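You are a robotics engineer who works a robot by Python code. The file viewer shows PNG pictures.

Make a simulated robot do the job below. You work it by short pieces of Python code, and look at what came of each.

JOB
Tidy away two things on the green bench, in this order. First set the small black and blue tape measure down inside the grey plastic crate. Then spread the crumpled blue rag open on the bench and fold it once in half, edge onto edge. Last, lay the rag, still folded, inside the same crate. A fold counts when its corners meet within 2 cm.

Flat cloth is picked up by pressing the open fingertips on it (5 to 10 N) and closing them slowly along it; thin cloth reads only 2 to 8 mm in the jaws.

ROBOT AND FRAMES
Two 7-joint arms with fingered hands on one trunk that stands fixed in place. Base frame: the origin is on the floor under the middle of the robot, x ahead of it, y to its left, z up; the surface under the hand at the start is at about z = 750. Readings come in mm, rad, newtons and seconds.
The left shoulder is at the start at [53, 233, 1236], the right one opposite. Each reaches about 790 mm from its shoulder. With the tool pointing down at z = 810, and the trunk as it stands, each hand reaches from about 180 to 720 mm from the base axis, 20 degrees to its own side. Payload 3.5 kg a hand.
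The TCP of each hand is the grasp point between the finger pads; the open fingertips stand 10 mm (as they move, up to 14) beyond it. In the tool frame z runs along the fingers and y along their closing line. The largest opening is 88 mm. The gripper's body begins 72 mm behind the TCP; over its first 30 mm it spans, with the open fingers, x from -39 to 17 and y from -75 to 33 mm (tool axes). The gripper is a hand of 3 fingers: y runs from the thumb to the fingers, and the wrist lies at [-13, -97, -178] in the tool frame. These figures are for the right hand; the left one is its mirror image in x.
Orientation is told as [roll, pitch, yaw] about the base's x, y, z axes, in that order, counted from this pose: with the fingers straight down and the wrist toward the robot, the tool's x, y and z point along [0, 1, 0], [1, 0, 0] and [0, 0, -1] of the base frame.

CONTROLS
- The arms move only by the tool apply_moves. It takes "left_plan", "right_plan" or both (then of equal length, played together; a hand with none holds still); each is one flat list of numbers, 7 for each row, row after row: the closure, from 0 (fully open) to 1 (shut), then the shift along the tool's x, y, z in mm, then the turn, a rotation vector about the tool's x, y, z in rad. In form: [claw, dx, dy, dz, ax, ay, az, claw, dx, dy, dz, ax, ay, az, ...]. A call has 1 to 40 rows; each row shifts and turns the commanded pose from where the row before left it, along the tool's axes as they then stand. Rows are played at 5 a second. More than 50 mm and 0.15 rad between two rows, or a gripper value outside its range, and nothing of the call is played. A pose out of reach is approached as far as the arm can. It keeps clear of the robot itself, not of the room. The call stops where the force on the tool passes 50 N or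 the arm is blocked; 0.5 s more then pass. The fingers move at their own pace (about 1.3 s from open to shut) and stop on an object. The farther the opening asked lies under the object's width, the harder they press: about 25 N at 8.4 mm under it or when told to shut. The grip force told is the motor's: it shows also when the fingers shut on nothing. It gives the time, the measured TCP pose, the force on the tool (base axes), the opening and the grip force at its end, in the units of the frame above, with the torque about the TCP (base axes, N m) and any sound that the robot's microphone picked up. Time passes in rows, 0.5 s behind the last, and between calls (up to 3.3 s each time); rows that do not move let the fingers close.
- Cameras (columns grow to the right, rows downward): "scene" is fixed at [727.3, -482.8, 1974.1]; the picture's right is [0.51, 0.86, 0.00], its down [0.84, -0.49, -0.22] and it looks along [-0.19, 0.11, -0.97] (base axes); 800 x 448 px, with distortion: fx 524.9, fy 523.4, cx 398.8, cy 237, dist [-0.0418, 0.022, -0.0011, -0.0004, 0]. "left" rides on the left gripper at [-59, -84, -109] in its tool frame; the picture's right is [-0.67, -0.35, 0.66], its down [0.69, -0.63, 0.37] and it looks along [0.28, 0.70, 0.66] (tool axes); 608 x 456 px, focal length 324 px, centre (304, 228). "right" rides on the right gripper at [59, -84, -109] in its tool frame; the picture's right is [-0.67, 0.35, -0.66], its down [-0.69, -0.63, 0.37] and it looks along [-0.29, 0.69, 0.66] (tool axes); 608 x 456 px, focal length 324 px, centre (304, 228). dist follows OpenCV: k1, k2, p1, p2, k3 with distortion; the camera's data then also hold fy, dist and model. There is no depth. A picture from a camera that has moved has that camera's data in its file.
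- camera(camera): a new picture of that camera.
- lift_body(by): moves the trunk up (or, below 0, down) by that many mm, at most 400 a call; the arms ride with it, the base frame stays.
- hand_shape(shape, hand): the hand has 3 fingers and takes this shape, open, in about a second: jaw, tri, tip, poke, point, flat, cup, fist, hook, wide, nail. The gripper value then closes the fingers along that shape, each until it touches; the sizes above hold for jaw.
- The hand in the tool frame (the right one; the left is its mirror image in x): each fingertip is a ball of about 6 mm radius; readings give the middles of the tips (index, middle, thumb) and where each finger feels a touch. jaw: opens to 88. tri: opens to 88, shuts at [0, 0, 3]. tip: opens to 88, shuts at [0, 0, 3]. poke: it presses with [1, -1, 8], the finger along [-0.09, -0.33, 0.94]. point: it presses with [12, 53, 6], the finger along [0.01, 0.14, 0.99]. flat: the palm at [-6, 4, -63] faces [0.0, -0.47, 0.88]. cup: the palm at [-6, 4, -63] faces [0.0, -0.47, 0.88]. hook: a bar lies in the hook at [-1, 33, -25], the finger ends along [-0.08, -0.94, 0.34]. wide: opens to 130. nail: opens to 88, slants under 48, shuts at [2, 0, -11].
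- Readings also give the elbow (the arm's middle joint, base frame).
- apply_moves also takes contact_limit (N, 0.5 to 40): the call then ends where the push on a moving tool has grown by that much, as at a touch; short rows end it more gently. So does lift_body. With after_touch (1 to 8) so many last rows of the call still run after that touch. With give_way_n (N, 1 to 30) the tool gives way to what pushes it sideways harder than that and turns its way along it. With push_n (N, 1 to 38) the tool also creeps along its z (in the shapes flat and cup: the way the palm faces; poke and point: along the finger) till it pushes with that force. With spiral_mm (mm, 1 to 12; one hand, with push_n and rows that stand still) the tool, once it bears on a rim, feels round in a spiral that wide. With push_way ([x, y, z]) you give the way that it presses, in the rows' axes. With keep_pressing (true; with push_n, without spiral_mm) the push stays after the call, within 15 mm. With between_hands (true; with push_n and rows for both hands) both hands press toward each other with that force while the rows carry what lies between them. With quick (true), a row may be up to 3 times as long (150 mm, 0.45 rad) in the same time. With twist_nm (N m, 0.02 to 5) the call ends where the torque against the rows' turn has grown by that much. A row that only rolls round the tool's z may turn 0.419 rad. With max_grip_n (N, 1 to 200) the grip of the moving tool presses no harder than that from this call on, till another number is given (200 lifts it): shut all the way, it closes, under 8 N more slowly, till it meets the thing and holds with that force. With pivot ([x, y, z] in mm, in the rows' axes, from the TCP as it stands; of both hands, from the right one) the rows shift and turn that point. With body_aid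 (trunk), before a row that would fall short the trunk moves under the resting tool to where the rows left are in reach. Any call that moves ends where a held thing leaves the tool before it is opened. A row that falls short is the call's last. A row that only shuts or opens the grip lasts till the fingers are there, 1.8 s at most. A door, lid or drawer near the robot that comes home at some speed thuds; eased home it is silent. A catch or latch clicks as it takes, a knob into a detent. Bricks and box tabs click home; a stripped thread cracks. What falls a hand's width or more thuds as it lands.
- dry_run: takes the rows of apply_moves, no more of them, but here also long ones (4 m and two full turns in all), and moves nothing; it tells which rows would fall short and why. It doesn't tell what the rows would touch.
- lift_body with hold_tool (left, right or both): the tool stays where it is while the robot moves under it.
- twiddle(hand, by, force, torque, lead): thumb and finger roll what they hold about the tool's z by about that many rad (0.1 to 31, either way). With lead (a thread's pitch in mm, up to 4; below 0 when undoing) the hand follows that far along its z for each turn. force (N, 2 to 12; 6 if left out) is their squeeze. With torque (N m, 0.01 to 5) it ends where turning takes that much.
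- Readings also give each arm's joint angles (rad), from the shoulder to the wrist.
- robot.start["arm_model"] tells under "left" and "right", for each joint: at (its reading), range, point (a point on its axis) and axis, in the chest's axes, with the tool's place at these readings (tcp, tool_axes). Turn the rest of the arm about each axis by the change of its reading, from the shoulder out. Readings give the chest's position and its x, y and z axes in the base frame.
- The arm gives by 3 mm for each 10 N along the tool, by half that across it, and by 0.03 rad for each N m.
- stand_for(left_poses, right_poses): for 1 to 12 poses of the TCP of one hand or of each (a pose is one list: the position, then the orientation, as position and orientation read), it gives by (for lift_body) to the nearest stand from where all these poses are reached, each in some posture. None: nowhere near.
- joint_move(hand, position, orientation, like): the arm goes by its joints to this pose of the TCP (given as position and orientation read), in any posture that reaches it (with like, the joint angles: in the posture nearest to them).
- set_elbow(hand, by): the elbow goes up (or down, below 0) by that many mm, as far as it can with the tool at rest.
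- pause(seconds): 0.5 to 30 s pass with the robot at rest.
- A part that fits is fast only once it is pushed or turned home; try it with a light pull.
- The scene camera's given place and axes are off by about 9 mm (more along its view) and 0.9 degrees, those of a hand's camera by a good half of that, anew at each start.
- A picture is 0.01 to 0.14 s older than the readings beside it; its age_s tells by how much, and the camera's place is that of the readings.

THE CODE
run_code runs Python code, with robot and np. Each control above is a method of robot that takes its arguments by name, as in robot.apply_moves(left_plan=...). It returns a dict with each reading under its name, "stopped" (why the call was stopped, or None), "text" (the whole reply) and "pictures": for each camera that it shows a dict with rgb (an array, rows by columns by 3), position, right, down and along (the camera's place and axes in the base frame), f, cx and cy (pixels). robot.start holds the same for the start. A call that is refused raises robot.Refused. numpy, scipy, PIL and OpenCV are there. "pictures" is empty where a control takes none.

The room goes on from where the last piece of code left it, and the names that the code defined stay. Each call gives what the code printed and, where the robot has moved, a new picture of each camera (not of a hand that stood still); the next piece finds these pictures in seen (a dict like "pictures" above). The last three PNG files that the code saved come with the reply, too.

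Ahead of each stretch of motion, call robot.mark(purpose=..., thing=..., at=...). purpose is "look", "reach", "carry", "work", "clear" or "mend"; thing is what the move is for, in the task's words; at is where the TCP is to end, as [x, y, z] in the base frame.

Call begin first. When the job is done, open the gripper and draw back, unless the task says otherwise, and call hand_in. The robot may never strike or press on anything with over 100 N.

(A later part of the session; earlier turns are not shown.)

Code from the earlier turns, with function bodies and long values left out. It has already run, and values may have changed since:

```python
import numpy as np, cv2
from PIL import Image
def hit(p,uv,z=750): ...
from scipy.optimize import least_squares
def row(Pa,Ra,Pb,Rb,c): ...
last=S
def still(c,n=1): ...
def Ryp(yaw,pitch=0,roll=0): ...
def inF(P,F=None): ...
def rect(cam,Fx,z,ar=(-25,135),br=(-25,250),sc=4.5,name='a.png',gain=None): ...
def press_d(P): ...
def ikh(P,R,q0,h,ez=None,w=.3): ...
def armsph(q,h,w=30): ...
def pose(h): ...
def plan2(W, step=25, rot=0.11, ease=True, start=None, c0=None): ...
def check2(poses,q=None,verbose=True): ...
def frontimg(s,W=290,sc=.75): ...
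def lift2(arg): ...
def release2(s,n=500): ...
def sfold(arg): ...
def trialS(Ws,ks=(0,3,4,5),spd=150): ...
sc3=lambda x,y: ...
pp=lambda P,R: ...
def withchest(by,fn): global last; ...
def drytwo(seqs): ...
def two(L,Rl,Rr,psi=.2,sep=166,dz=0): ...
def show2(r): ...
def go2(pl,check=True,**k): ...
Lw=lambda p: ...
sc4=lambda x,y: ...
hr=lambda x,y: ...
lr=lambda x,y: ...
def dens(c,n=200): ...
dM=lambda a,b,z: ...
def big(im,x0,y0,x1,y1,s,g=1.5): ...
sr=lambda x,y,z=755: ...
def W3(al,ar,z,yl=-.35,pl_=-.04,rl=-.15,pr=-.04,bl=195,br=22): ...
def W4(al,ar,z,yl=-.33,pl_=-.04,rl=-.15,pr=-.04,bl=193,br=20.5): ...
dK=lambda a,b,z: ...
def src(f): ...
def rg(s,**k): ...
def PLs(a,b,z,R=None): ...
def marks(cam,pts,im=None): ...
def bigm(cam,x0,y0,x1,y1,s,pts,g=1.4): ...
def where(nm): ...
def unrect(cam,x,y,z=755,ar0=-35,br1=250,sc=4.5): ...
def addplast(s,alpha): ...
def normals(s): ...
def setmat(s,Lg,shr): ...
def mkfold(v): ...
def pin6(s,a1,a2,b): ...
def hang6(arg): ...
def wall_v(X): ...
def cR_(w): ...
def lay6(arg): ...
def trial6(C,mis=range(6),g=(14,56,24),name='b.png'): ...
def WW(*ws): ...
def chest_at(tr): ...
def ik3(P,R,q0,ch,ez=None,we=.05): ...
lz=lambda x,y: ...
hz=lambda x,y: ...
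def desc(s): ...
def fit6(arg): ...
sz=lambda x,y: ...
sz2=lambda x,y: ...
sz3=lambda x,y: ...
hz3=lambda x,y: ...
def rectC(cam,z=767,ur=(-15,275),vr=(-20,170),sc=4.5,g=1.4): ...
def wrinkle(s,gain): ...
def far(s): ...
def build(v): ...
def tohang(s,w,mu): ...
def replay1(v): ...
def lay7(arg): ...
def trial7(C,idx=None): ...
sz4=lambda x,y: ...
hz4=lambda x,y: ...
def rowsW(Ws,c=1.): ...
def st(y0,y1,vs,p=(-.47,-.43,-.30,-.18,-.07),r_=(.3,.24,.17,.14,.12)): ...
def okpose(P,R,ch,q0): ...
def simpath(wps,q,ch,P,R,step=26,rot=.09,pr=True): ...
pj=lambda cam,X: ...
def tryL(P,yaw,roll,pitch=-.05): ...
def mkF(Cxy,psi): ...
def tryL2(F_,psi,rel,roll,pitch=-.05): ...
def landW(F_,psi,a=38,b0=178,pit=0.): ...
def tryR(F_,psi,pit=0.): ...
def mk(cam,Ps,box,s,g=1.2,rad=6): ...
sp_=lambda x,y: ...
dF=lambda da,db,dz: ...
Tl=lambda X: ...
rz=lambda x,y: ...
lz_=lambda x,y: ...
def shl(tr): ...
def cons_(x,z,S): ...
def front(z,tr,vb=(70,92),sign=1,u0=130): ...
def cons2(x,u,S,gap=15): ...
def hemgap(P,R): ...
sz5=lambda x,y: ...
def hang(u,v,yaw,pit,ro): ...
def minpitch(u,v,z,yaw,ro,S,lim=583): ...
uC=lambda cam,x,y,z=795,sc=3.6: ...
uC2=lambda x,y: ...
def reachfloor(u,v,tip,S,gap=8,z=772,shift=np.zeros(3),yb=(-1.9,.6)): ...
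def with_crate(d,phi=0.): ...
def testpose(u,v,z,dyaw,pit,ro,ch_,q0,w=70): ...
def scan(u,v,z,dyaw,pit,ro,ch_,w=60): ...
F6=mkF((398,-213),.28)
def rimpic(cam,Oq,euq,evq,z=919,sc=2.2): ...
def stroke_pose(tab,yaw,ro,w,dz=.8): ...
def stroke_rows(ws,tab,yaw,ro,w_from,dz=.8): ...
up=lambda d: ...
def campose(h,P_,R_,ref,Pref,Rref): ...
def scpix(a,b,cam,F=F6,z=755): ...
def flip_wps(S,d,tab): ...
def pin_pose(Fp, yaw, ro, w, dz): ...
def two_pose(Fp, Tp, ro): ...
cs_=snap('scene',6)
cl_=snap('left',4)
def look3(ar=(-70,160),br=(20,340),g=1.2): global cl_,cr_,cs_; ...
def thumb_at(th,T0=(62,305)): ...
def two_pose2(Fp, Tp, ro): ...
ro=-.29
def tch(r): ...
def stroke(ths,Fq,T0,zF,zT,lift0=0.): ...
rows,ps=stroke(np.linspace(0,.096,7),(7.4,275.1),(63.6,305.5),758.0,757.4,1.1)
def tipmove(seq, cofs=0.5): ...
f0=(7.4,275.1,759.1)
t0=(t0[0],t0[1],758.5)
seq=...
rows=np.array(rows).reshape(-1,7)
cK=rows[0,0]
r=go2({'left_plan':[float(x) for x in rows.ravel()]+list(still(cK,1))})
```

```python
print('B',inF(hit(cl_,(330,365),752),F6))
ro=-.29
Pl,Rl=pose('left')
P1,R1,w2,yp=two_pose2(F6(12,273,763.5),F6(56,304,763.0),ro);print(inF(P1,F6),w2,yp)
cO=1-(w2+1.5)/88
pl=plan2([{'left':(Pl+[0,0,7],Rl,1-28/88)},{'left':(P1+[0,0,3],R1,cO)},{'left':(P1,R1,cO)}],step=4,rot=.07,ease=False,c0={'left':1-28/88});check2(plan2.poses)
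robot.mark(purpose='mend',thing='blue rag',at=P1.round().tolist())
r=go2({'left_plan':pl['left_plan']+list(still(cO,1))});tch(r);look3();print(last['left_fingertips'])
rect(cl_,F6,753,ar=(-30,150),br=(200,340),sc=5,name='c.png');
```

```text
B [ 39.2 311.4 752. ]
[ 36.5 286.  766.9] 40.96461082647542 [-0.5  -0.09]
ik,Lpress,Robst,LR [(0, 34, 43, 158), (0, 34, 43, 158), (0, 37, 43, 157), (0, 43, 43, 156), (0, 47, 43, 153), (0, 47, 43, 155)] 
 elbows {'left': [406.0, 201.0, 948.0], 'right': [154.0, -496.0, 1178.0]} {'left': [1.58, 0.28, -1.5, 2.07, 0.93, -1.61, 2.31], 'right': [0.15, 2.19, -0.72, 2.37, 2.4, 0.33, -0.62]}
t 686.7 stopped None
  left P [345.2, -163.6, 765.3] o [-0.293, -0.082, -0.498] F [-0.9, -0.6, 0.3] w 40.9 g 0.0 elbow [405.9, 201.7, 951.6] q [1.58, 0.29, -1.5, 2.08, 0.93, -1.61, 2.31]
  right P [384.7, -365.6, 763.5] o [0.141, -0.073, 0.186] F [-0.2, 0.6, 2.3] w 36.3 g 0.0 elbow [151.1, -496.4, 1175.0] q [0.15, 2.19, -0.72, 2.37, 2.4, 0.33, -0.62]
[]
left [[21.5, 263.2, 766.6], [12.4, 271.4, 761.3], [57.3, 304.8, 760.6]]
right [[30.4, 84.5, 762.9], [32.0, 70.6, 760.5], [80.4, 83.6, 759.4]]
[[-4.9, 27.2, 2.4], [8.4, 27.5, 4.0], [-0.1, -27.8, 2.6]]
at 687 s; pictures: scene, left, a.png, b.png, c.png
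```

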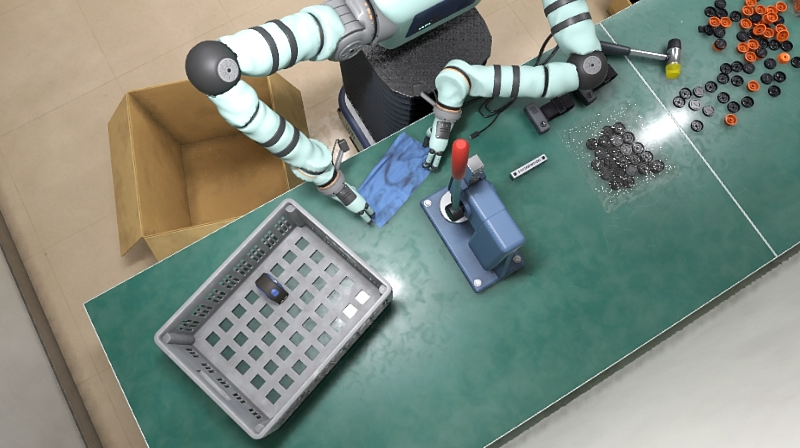

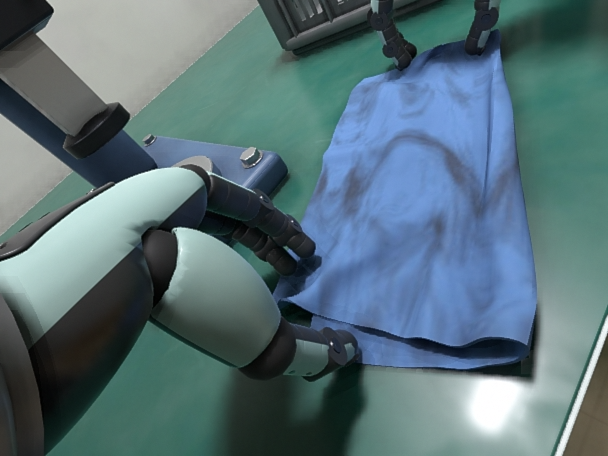

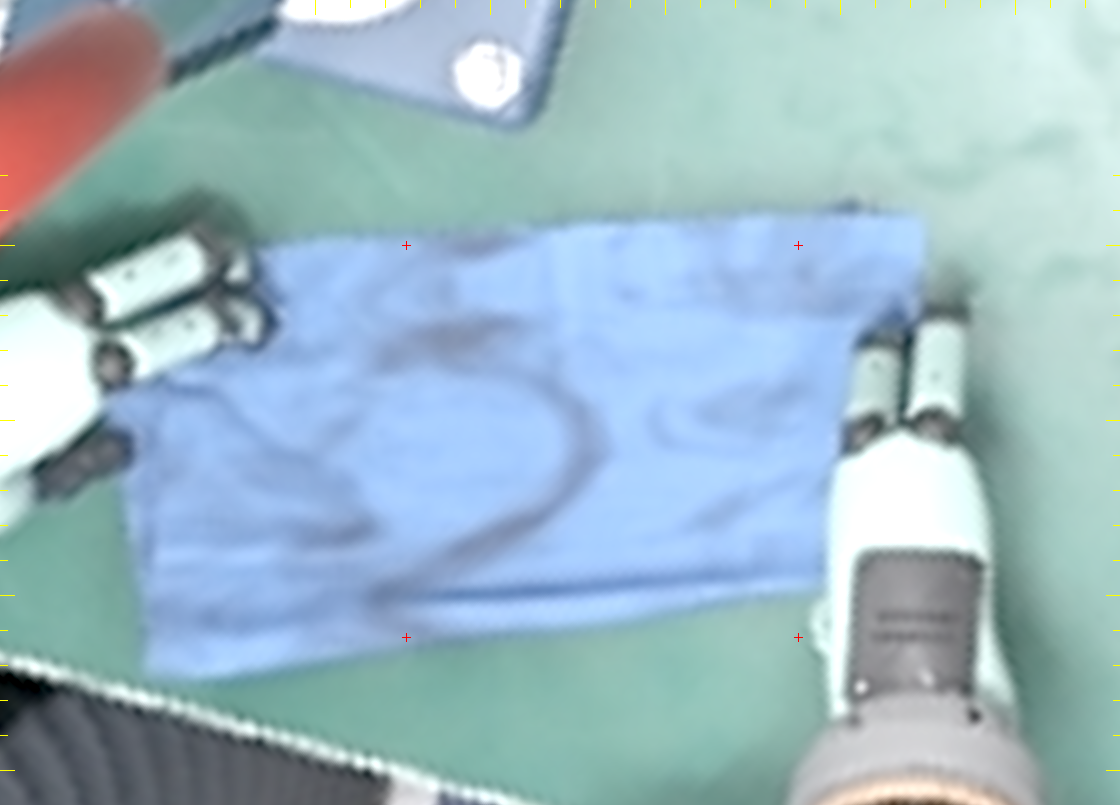

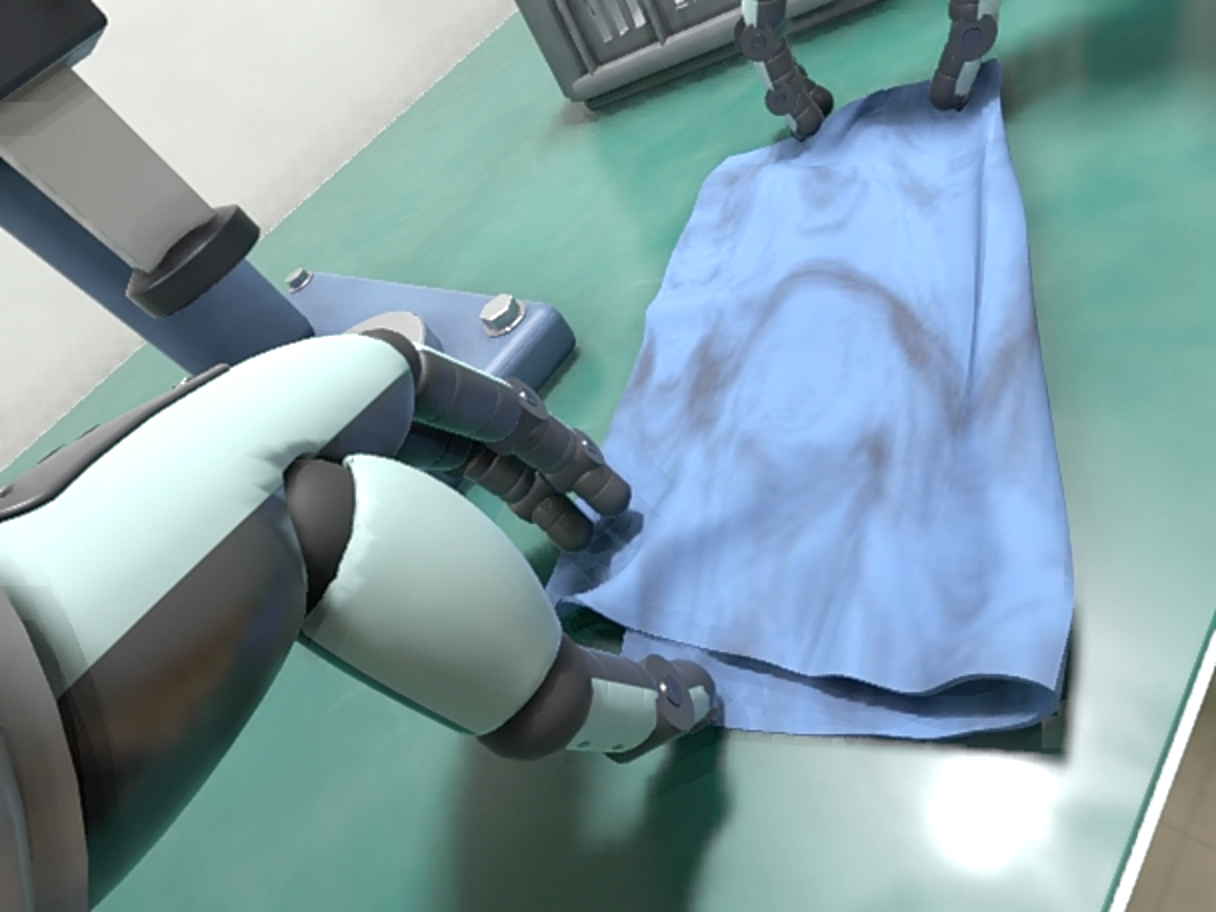

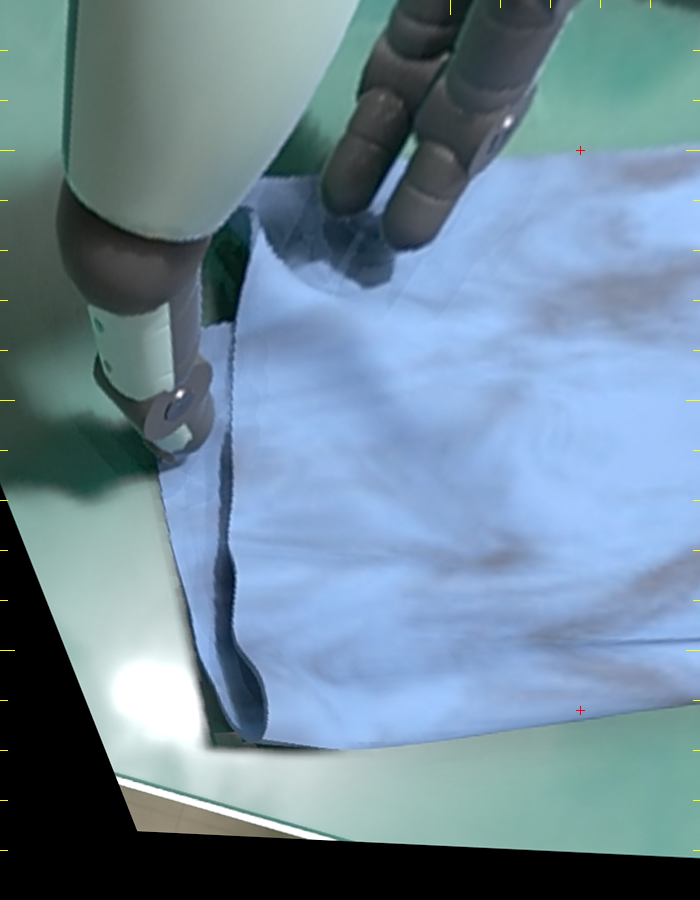

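```python
rows=tipmove([((12.4,271.4,761.3),(57.3,304.8,760.6)),((12.8,272,759.3),(57.3,304.6,759.8))])
rows[0]=cO
robot.mark(purpose='work',thing='blue rag',at=tipmove.ps[-1][0].round().tolist())
r=go2({'left_plan':rows+list(still(cO,4))},push_n=4);tch(r);look3();print(last['left_fingertips'])
```

```text
w [43.1, 42.3]
t 687.8 stopped None
  left P [344.2, -163.5, 762.8] o [-0.292, -0.062, -0.499] F [0.4, 1.0, 4.0] w 40.7 g 0.1 elbow [406.8, 200.6, 949.0] q [1.58, 0.28, -1.5, 2.06, 0.94, -1.6, 2.3]
  right P [384.5, -365.5, 763.8] o [0.14, -0.071, 0.188] F [-0.8, 0.4, 3.6] w 35.1 g 0.2 elbow [151.1, -496.4, 1175.0] q [0.15, 2.19, -0.71, 2.37, 2.4, 0.33, -0.62]
[]
left [[22.4, 263.5, 763.6], [13.4, 271.8, 758.3], [58.3, 305.2, 758.6]]
right [[30.6, 84.7, 763.2], [32.1, 70.8, 760.8], [78.7, 83.7, 758.7]]
[[-4.9, 27.2, 2.4], [8.4, 27.5, 4.0], [-0.1, -27.8, 2.6]]
at 688 s; pictures: scene, left, a.png, b.png, c.png
```

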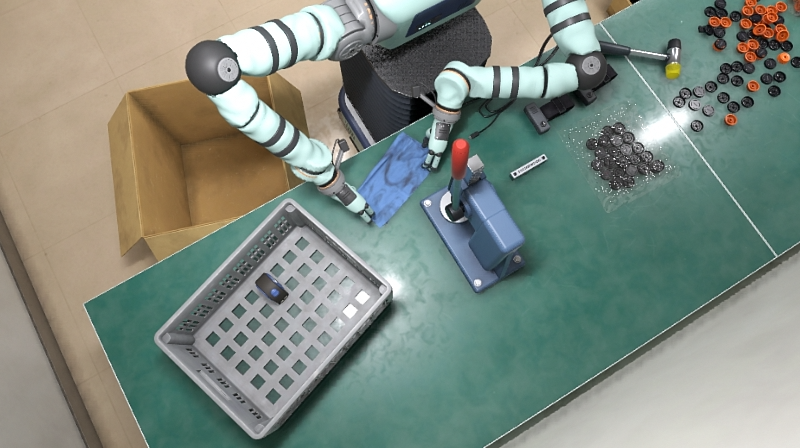

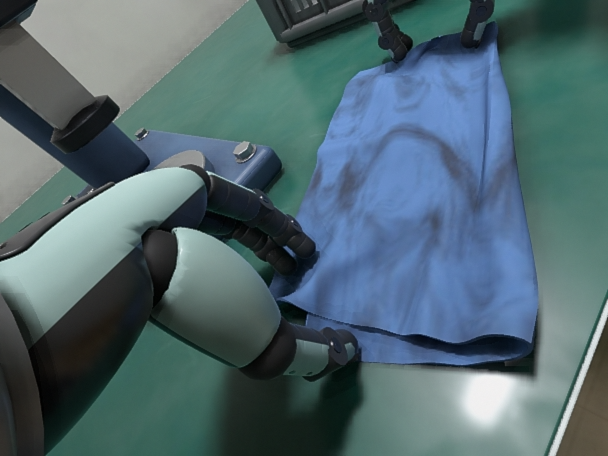

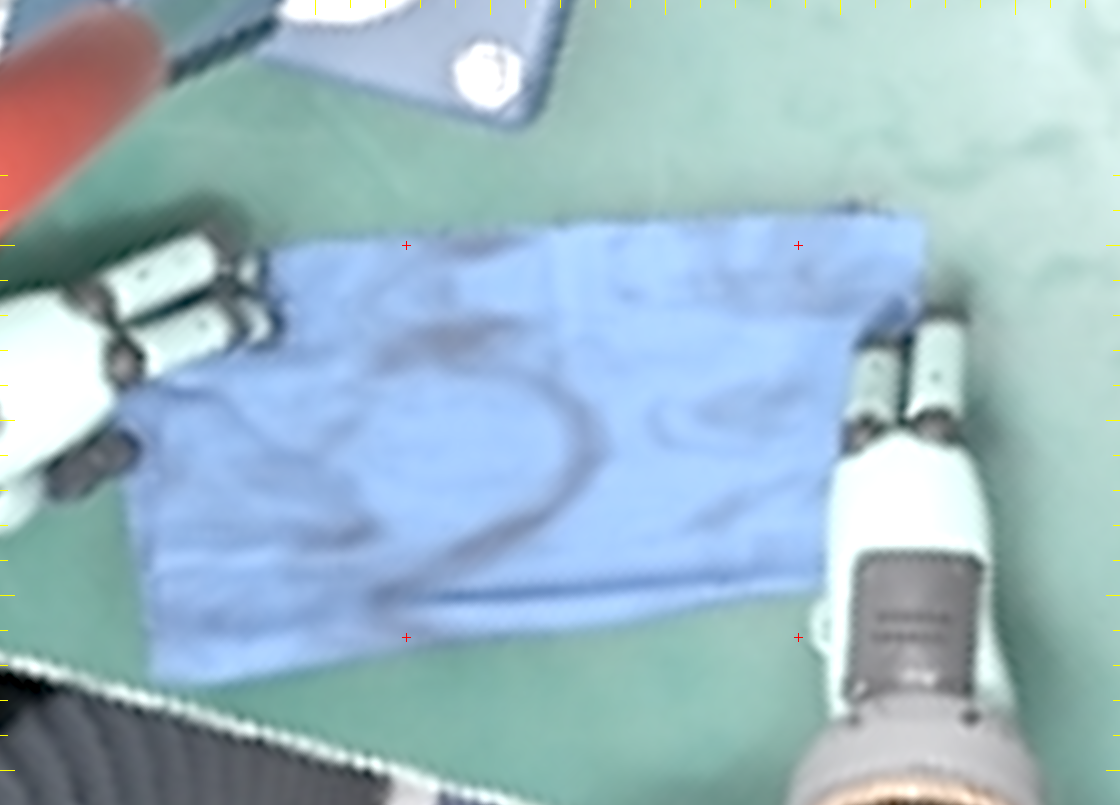

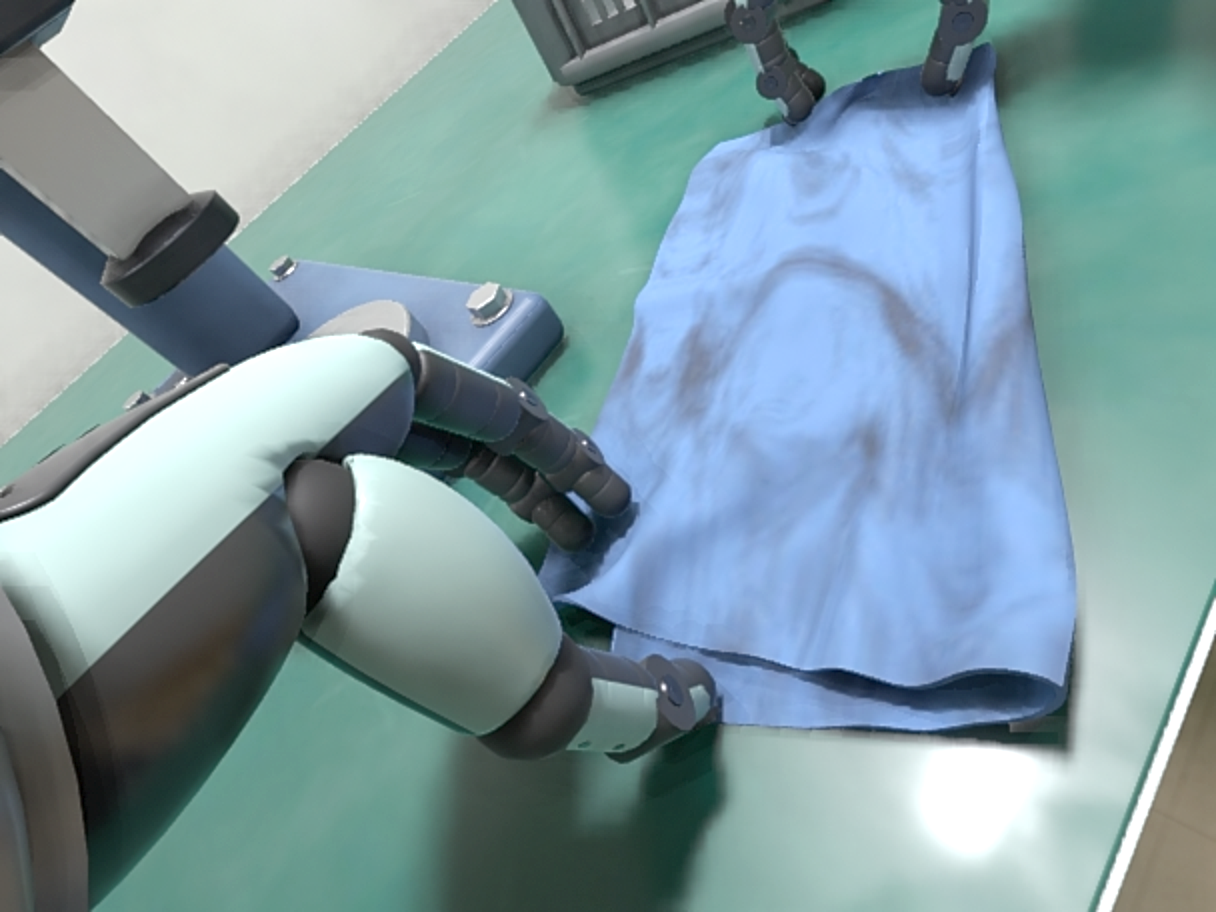

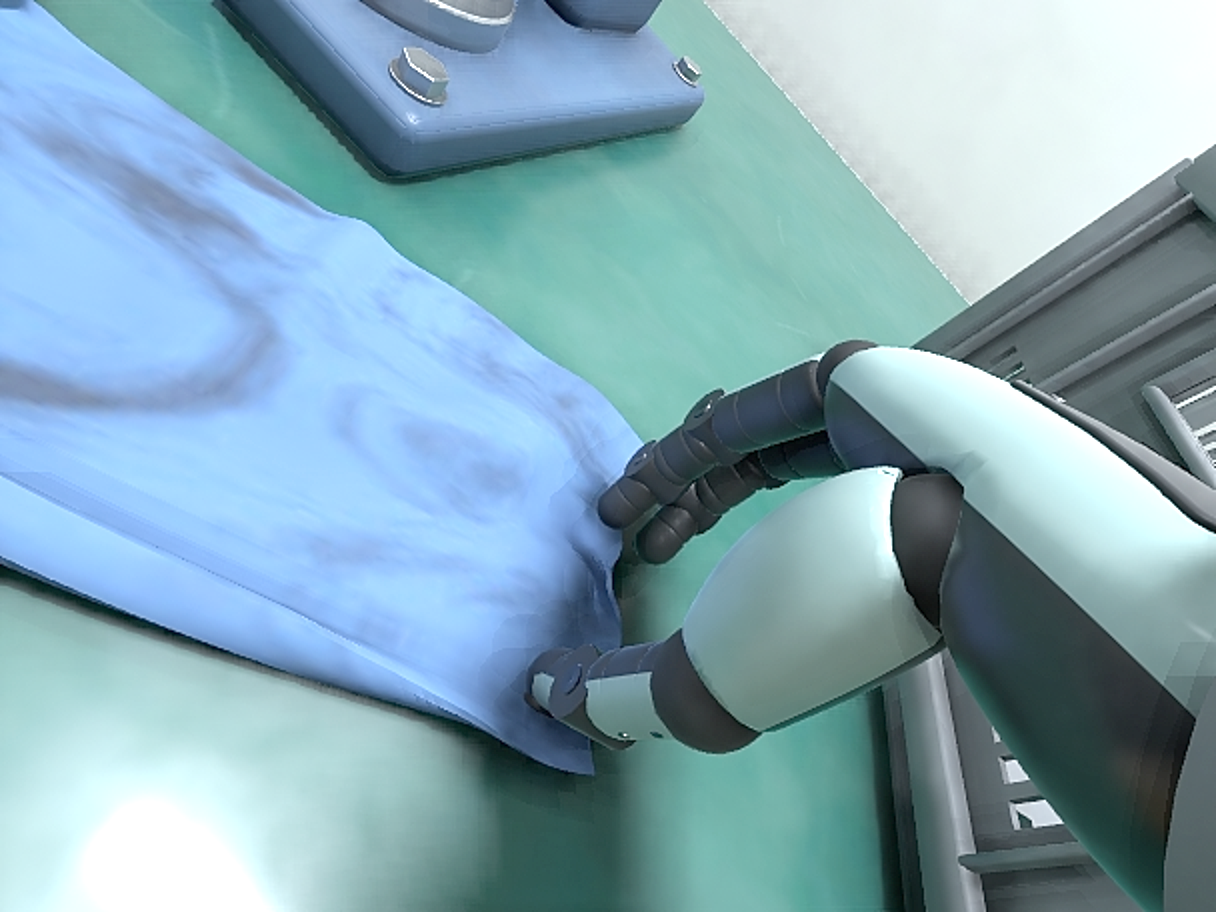

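```python
T=(58.3,305.2,758.6)
seq=[((13.4+3.2*i,271.8+1.35*i,758.3-.1*i),T) for i in range(5)]
rows=tipmove(seq,cofs=-.8)
robot.mark(purpose='work',thing='blue rag',at=tipmove.ps[-1][0].round().tolist())
r=go2({'left_plan':rows},push_n=4);tch(r);look3();print(last['left_fingertips'])
```

```text
w [43.1, 39.7, 36.3, 32.9, 29.5]
t 689.1 stopped None
  left P [336.2, -163.3, 759.8] o [-0.288, -0.077, -0.626] F [1.2, 0.4, 4.9] w 21.6 g 2.0 elbow [406.3, 209.5, 954.7] q [1.58, 0.31, -1.51, 2.08, 0.89, -1.47, 2.16]
  right P [384.6, -365.4, 763.8] o [0.138, -0.072, 0.188] F [-0.5, 1.2, 3.8] w 35.3 g 0.1 elbow [151.1, -496.4, 1175.0] q [0.15, 2.19, -0.71, 2.37, 2.4, 0.33, -0.62]
['left_touch: [-, [12.7, 14.6, 8.5], -]']
left [[41.2, 274.1, 760.7], [29.9, 281.3, 756.5], [53.0, 296.6, 757.8]]
right [[30.5, 84.8, 763.2], [32.0, 70.8, 760.8], [78.6, 83.8, 758.7]]
[[-5.3, 14.4, 1.8], [8.7, 15.4, 2.1], [-0.6, -10.8, 1.4]]
at 689 s; pictures: scene, left, a.png, b.png, c.png
```

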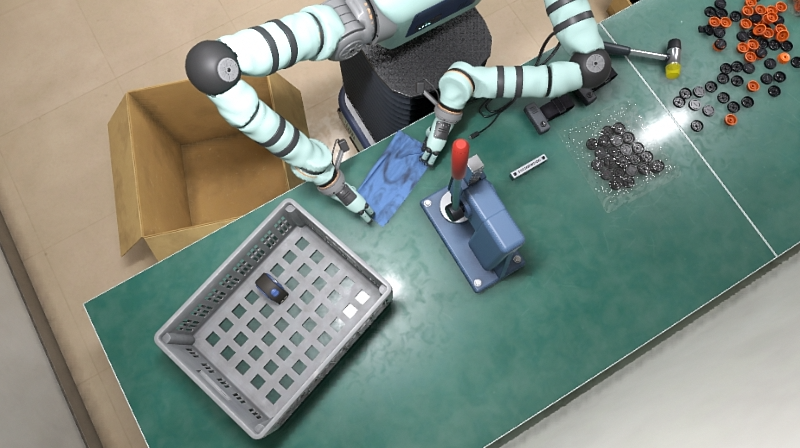

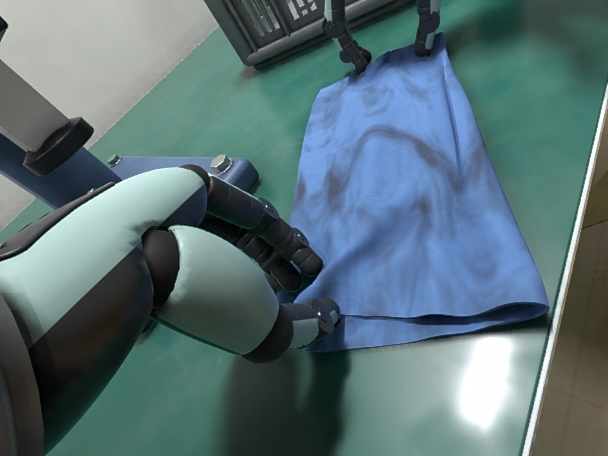

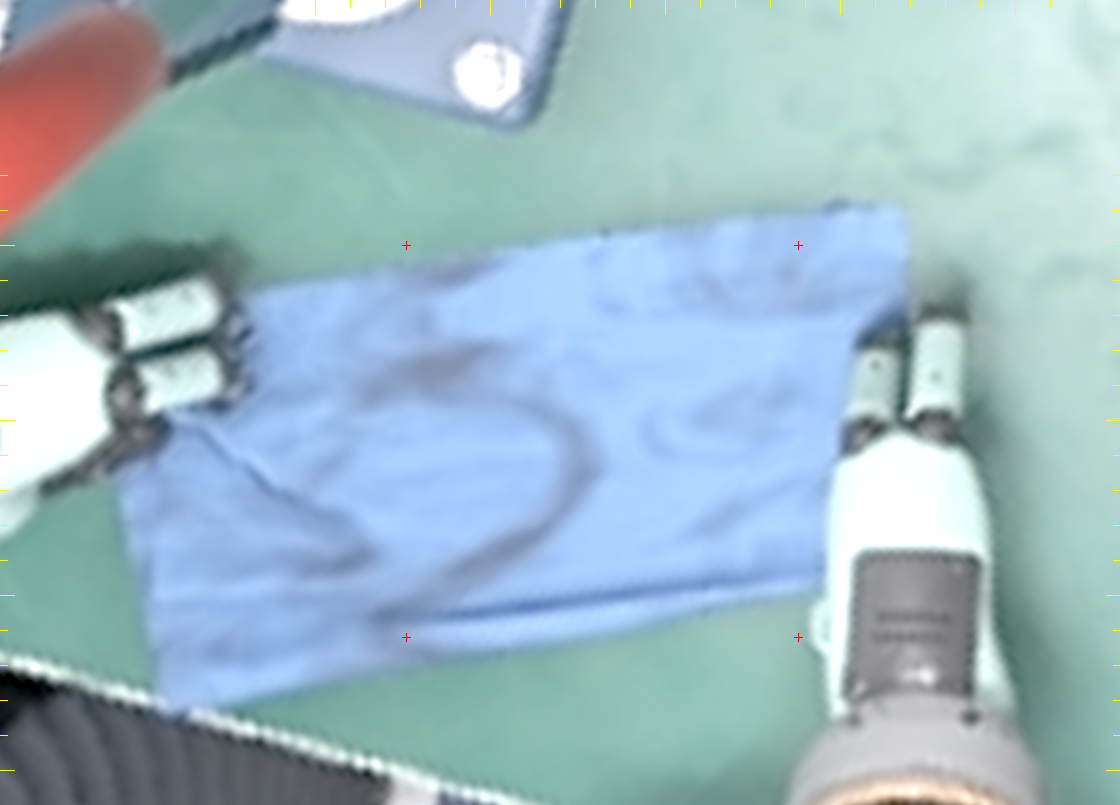

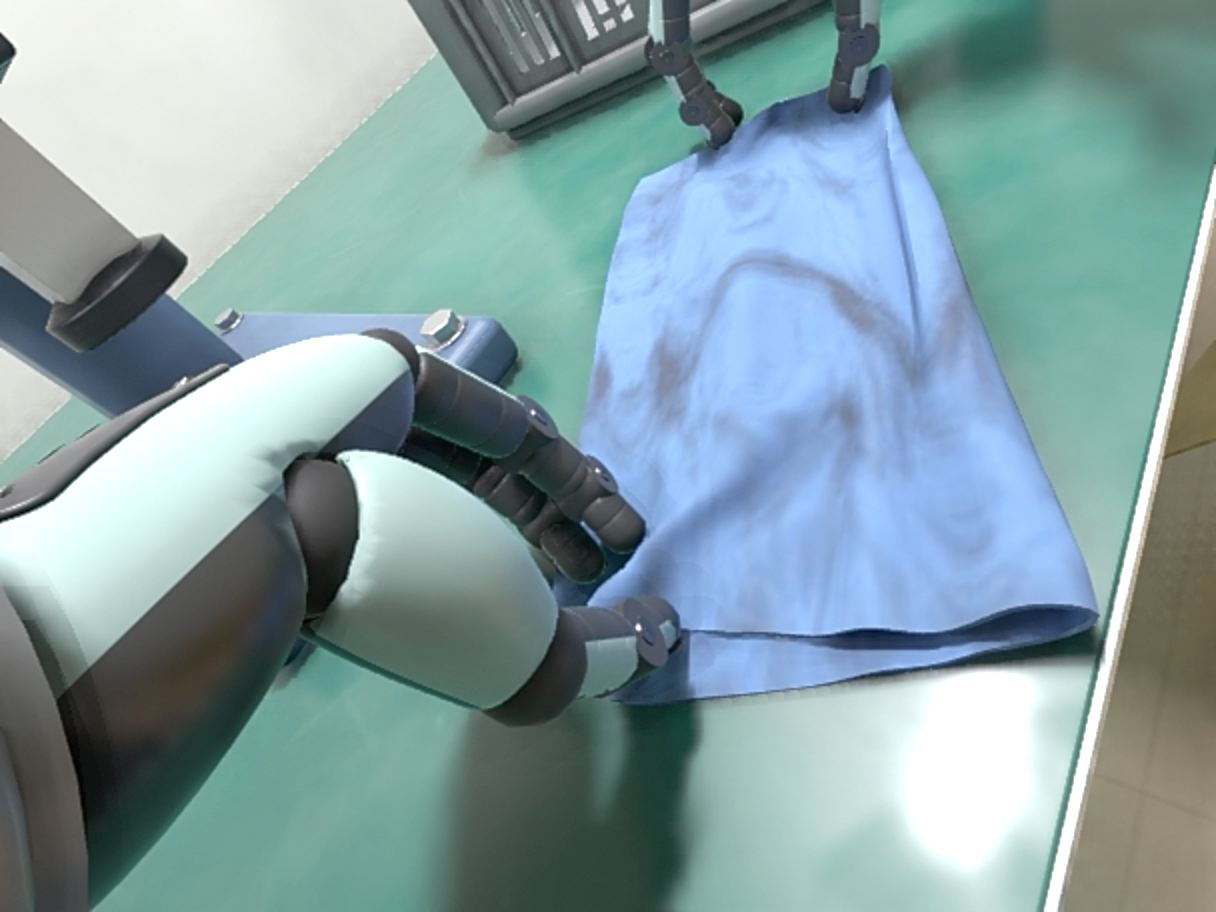

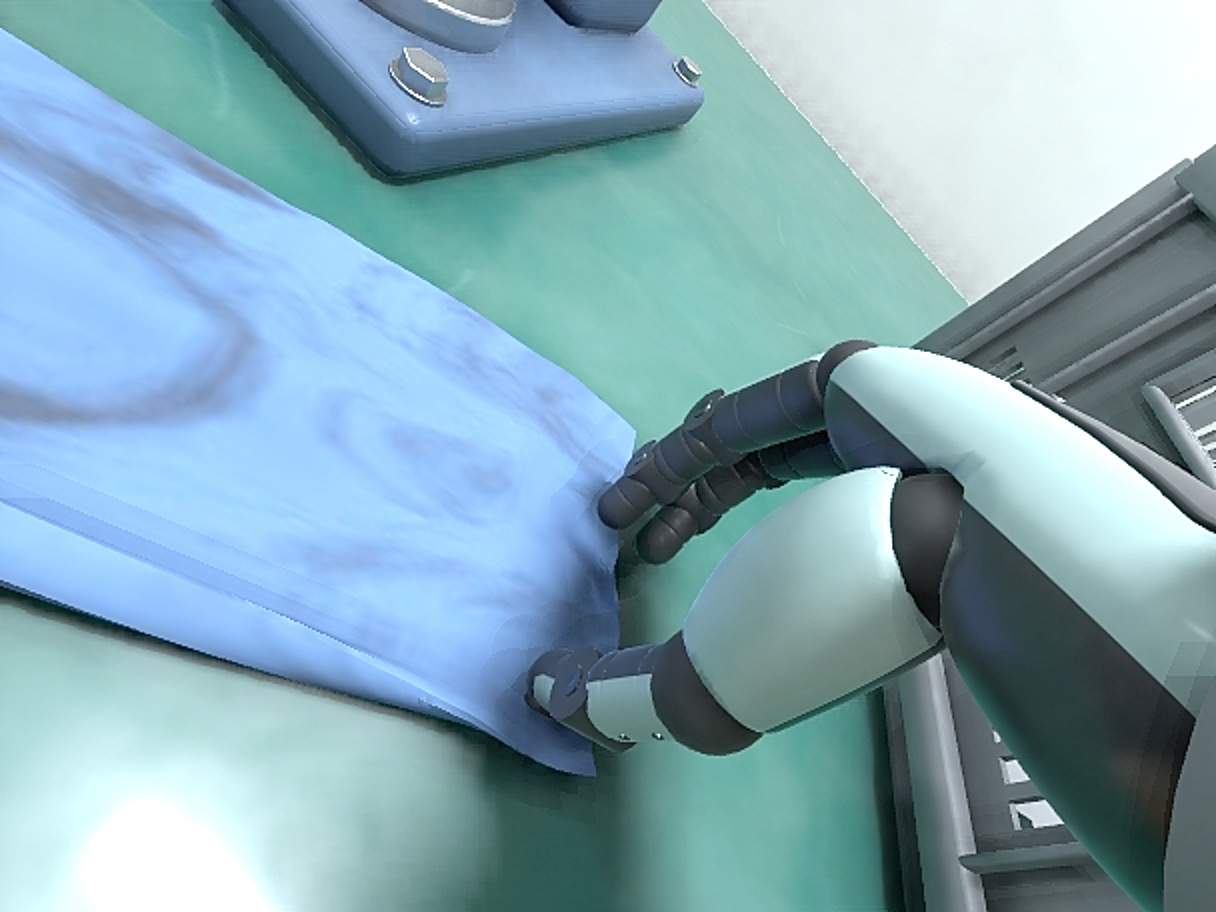

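```python
Pl,Rl=pose('left')
cH=1-28.7/88
pl=plan2([{'left':(Pl+[0,0,7],Rl,cH)},{'left':(F6(50,297,790),Ryp(-.55,-.02,-.25),1-40/88)}],step=7,rot=.07,ease=False,c0={'left':cH});check2(plan2.poses)
robot.mark(purpose='work',thing='blue rag',at=F6(50,297,790).round().tolist())
r=go2({'left_plan':pl['left_plan']});look3()
rect(cl_,F6,753,ar=(-30,150),br=(200,340),sc=5,name='c.png');
```

```text
ik,Lpress,Robst,LR [(0, 57, 42, 157), (0, 58, 42, 151), (0, 60, 42, 145), (0, 63, 42, 139), (0, 67, 42, 133)] 
 elbows {'left': [413.0, 194.0, 978.0], 'right': [154.0, -496.0, 1178.0]} {'left': [1.67, 0.29, -1.46, 2.11, 1.11, -1.64, 2.29], 'right': [0.15, 2.19, -0.71, 2.37, 2.4, 0.33, -0.62]}
t 690.7 stopped None
  left P [331.6, -156.0, 788.6] o [-0.252, -0.011, -0.55] F [0.6, 0.1, 0.5] w 37.3 g 0.1 elbow [413.5, 195.4, 977.9] q [1.66, 0.3, -1.45, 2.12, 1.12, -1.64, 2.28]
  right P [384.7, -365.7, 763.7] o [0.14, -0.071, 0.187] F [-1.6, -0.5, 3.3] w 35.3 g 0.0 elbow [151.1, -496.4, 1175.0] q [0.15, 2.19, -0.71, 2.37, 2.4, 0.33, -0.62]
left [[35.7, 273.8, 785.9], [24.5, 281.8, 782.5], [66.1, 316.0, 785.6]]
right [[30.4, 84.4, 763.1], [32.0, 70.5, 760.7], [78.5, 83.5, 758.6]]
at 691 s; pictures: scene, left, a.png, b.png, c.png
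```

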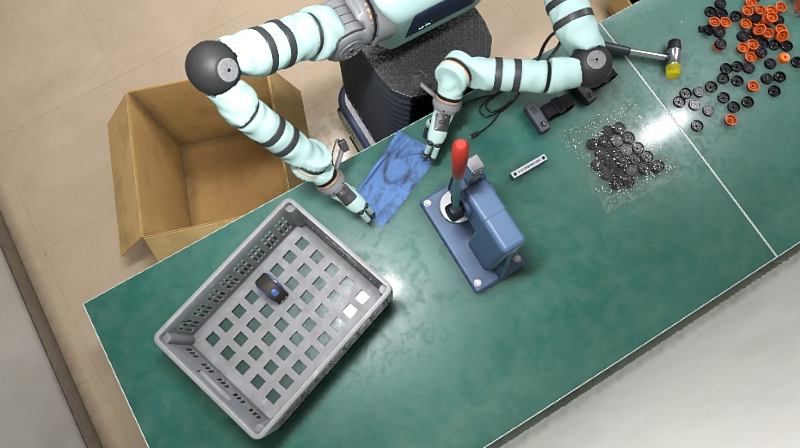

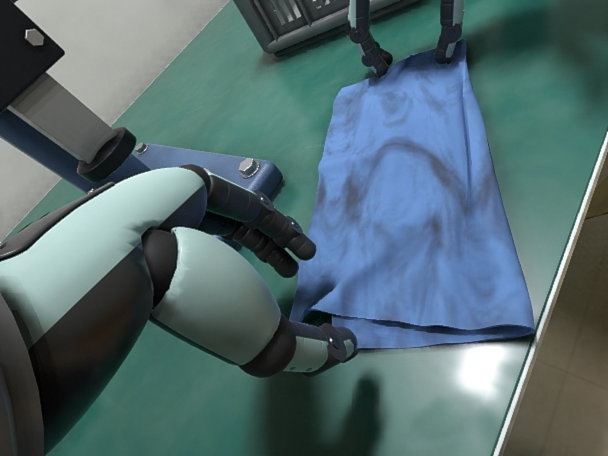

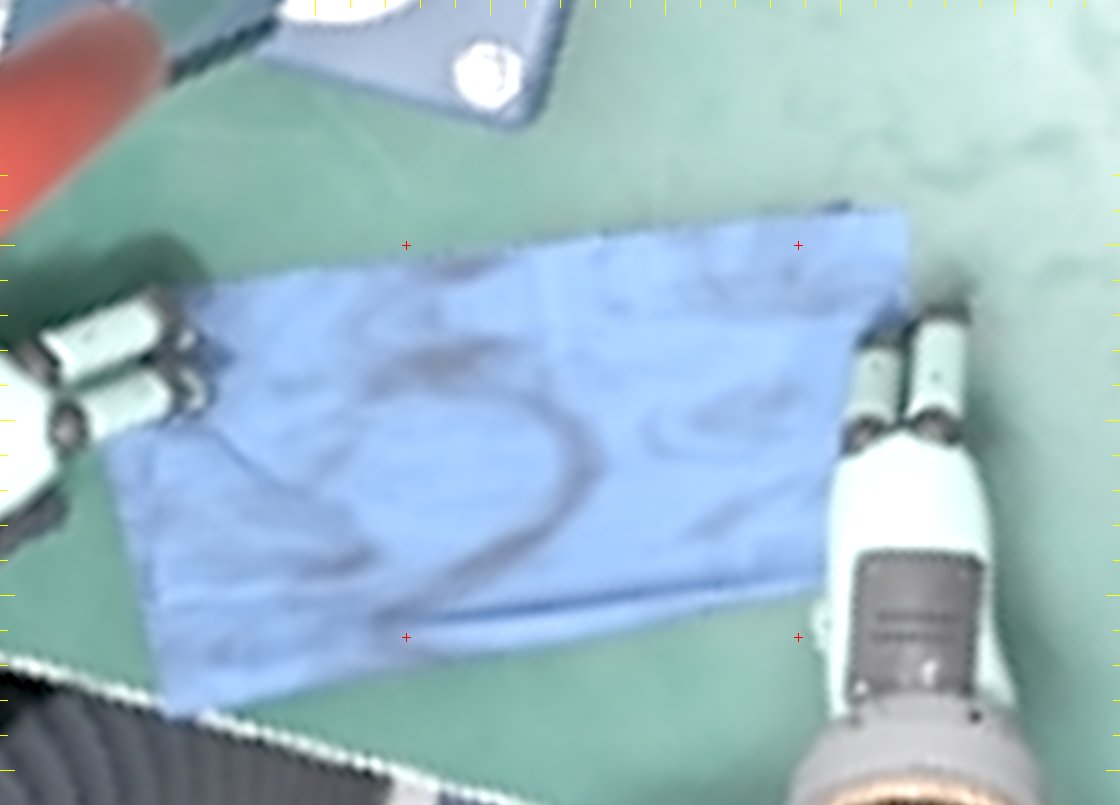

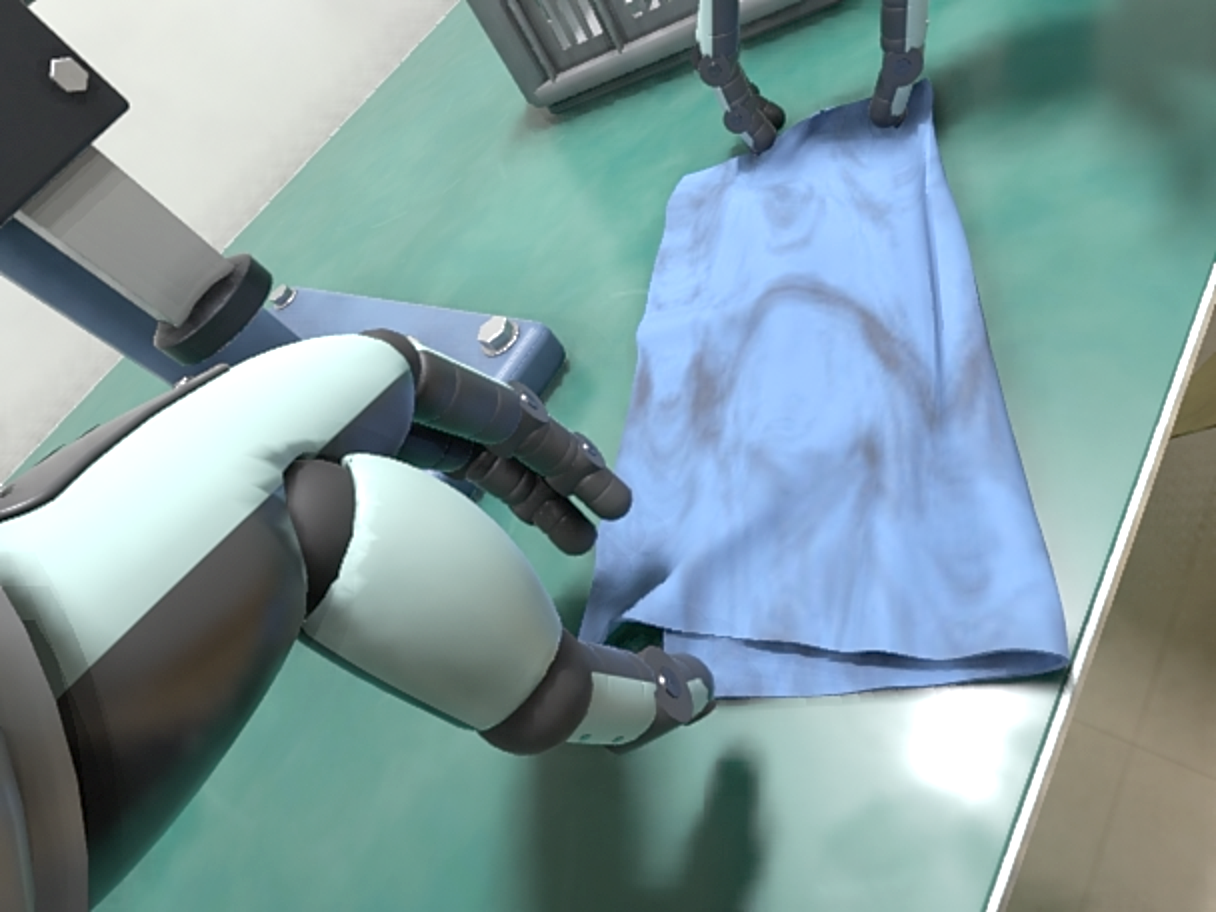

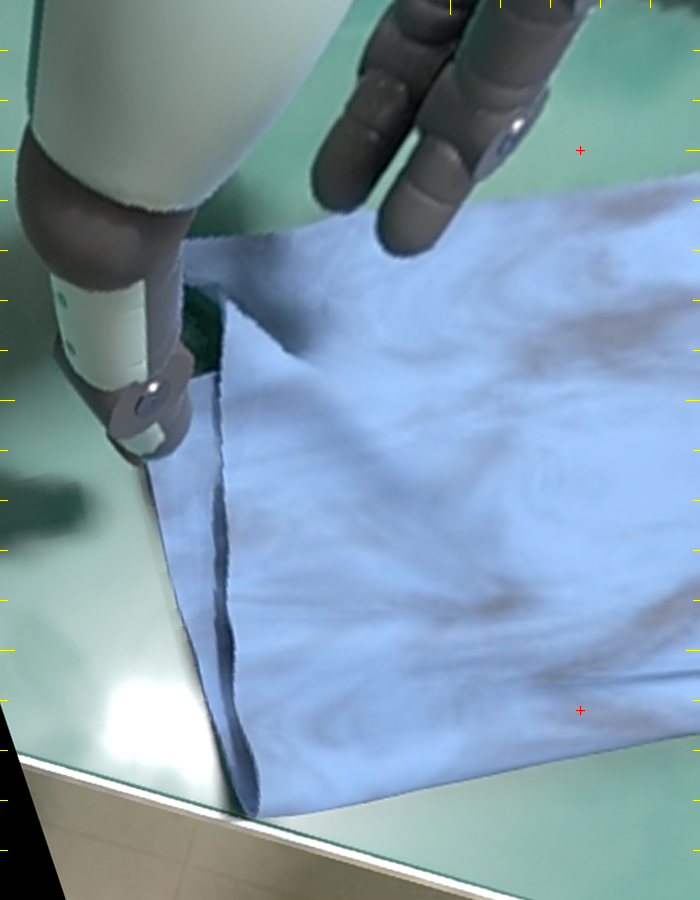

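```python
print(src(ikh))
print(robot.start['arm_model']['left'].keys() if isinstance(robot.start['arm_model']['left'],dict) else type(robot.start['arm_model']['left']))
Pl,Rl=pose('left')
for ro_ in (0,-.15,.15):
  for pit in (0,):
    seq=[(F6(60,295,790),Ryp(y,pit,ro_)) for y in np.arange(-.6,-2.75,-.15)]+[(F6(70,292,765),Ryp(-2.3,pit,ro_))]
    print('ro',ro_);check2({'left':seq})
```

```text
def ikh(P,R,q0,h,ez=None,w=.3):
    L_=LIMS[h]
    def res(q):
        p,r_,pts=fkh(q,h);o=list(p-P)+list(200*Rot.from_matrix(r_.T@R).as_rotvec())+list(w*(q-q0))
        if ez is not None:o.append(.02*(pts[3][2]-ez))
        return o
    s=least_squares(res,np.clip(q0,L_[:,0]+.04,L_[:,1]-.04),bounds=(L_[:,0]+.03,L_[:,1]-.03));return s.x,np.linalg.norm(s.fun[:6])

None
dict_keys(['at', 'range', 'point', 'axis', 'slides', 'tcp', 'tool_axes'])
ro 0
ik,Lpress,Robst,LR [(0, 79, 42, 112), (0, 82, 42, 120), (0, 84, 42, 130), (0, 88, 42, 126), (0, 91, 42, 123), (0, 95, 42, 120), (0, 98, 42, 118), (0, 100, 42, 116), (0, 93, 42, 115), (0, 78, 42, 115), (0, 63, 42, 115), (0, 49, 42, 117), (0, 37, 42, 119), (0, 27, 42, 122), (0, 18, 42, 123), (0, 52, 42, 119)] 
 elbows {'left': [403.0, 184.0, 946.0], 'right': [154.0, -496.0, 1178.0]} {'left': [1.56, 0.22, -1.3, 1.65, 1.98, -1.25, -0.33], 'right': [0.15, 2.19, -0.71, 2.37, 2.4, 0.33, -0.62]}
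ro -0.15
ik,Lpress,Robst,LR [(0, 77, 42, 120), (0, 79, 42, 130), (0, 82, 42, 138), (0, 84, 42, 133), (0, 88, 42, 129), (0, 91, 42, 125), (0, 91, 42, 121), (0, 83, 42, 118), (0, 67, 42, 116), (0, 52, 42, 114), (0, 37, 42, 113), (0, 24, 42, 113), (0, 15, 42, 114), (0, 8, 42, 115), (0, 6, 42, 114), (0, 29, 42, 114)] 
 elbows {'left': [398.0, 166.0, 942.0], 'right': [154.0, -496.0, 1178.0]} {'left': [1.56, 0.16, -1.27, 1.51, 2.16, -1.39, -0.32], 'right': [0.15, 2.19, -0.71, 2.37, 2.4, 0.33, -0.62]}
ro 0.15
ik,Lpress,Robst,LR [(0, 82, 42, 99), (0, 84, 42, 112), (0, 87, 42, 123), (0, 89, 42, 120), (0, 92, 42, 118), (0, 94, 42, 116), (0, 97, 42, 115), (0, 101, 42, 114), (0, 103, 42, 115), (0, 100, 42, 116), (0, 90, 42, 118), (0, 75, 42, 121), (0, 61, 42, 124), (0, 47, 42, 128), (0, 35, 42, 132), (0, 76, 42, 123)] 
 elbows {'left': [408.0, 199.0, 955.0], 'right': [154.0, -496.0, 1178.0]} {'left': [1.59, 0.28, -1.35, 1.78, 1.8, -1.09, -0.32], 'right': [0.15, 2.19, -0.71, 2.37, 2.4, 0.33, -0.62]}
at 691 s; pictures: none, as the robot has not moved
```

```python
print(src(press_d));print(src(armsph))
def tipsL(w):
    hw=w/2+6.5
    return np.array([-5.,hw,2.6]),np.array([8.8,hw,3.4]),np.array([-.1,-hw-.4,2.2])
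def rev_pose(Tp,Fm,ro=0.):
    # thumb centre at Tp, midpoint of index+middle tips at Fm (base frame)
    L=np.linalg.norm(Fm-Tp);w=np.sqrt(L*L-4)-13.4
    i_,m_,t_=tipsL(w);v=(i_+m_)/2-t_
    s=least_squares(lambda x:Ryp(x[0],x[1],ro)@v-(Fm-Tp),[-2.1,0.]);R_=Ryp(s.x[0],s.x[1],ro)
    return Tp-R_@t_,R_,w,s.x.round(2)
ro=.04
for Fm in ((91,274),(108,270),(124,267),(136,264)):
    P_,R_,w_,yp=rev_pose(F6(63,306,758.5),F6(*Fm,760.5),ro);print(inF(P_,F6),round(w_,1),yp,[inF(P_+R_@t,F6).tolist() for t in tipsL(w_)])
P1,R1,w1,_=rev_pose(F6(63,306,768),F6(91,274,770),ro)
pl=plan2([{'left':(F6(62,294,792),Ryp(-1.3,0,-.08),1-34/88)},{'left':(P1+[0,0,10],R1,1-(w1+1.5)/88)},{'left':(P1,R1,1-(w1+1.5)/88)}],step=10,rot=.135)
o,q_=check2(plan2.poses)
seq=[rev_pose(F6(63-25,306-8,758.5),F6(Fm[0]-25,Fm[1]-8,760.5),ro)[:2] for Fm in ((91,274),(108,270),(124,267),(136,264))]
check2({'left':seq},q=q_);print(robot.dry_run(**pl)['text'][:300])
```

```text
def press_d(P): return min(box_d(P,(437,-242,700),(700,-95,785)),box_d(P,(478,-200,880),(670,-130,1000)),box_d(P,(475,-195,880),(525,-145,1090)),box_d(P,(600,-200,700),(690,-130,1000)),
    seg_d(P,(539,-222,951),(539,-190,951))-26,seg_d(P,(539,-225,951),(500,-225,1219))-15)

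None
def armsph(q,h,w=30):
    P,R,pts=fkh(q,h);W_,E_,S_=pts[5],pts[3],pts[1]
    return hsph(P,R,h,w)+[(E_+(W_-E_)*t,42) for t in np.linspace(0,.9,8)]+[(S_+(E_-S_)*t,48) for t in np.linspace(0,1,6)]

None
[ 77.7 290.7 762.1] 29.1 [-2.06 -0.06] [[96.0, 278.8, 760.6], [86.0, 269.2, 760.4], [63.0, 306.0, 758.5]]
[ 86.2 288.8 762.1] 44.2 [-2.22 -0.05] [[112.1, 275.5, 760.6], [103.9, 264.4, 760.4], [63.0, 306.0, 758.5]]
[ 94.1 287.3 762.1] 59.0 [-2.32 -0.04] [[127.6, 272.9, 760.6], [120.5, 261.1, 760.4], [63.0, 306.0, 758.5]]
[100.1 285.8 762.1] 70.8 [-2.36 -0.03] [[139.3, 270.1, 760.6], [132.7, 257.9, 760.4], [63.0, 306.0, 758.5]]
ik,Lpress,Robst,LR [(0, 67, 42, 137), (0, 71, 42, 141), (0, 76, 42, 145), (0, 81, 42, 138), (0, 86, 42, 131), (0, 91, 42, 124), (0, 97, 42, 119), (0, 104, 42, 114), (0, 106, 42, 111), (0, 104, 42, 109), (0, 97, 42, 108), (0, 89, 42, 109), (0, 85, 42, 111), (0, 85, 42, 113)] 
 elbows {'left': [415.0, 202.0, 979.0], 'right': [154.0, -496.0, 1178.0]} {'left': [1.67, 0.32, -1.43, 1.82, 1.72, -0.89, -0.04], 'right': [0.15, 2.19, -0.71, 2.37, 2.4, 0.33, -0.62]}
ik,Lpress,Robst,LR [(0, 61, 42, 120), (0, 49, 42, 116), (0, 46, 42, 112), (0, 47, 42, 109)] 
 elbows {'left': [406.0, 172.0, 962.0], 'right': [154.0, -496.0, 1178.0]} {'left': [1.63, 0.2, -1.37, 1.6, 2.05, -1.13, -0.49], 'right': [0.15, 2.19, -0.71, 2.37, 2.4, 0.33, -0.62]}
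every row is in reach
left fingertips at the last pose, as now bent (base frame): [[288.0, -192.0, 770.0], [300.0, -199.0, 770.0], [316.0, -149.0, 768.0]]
at 691 s; pictures: scene
```

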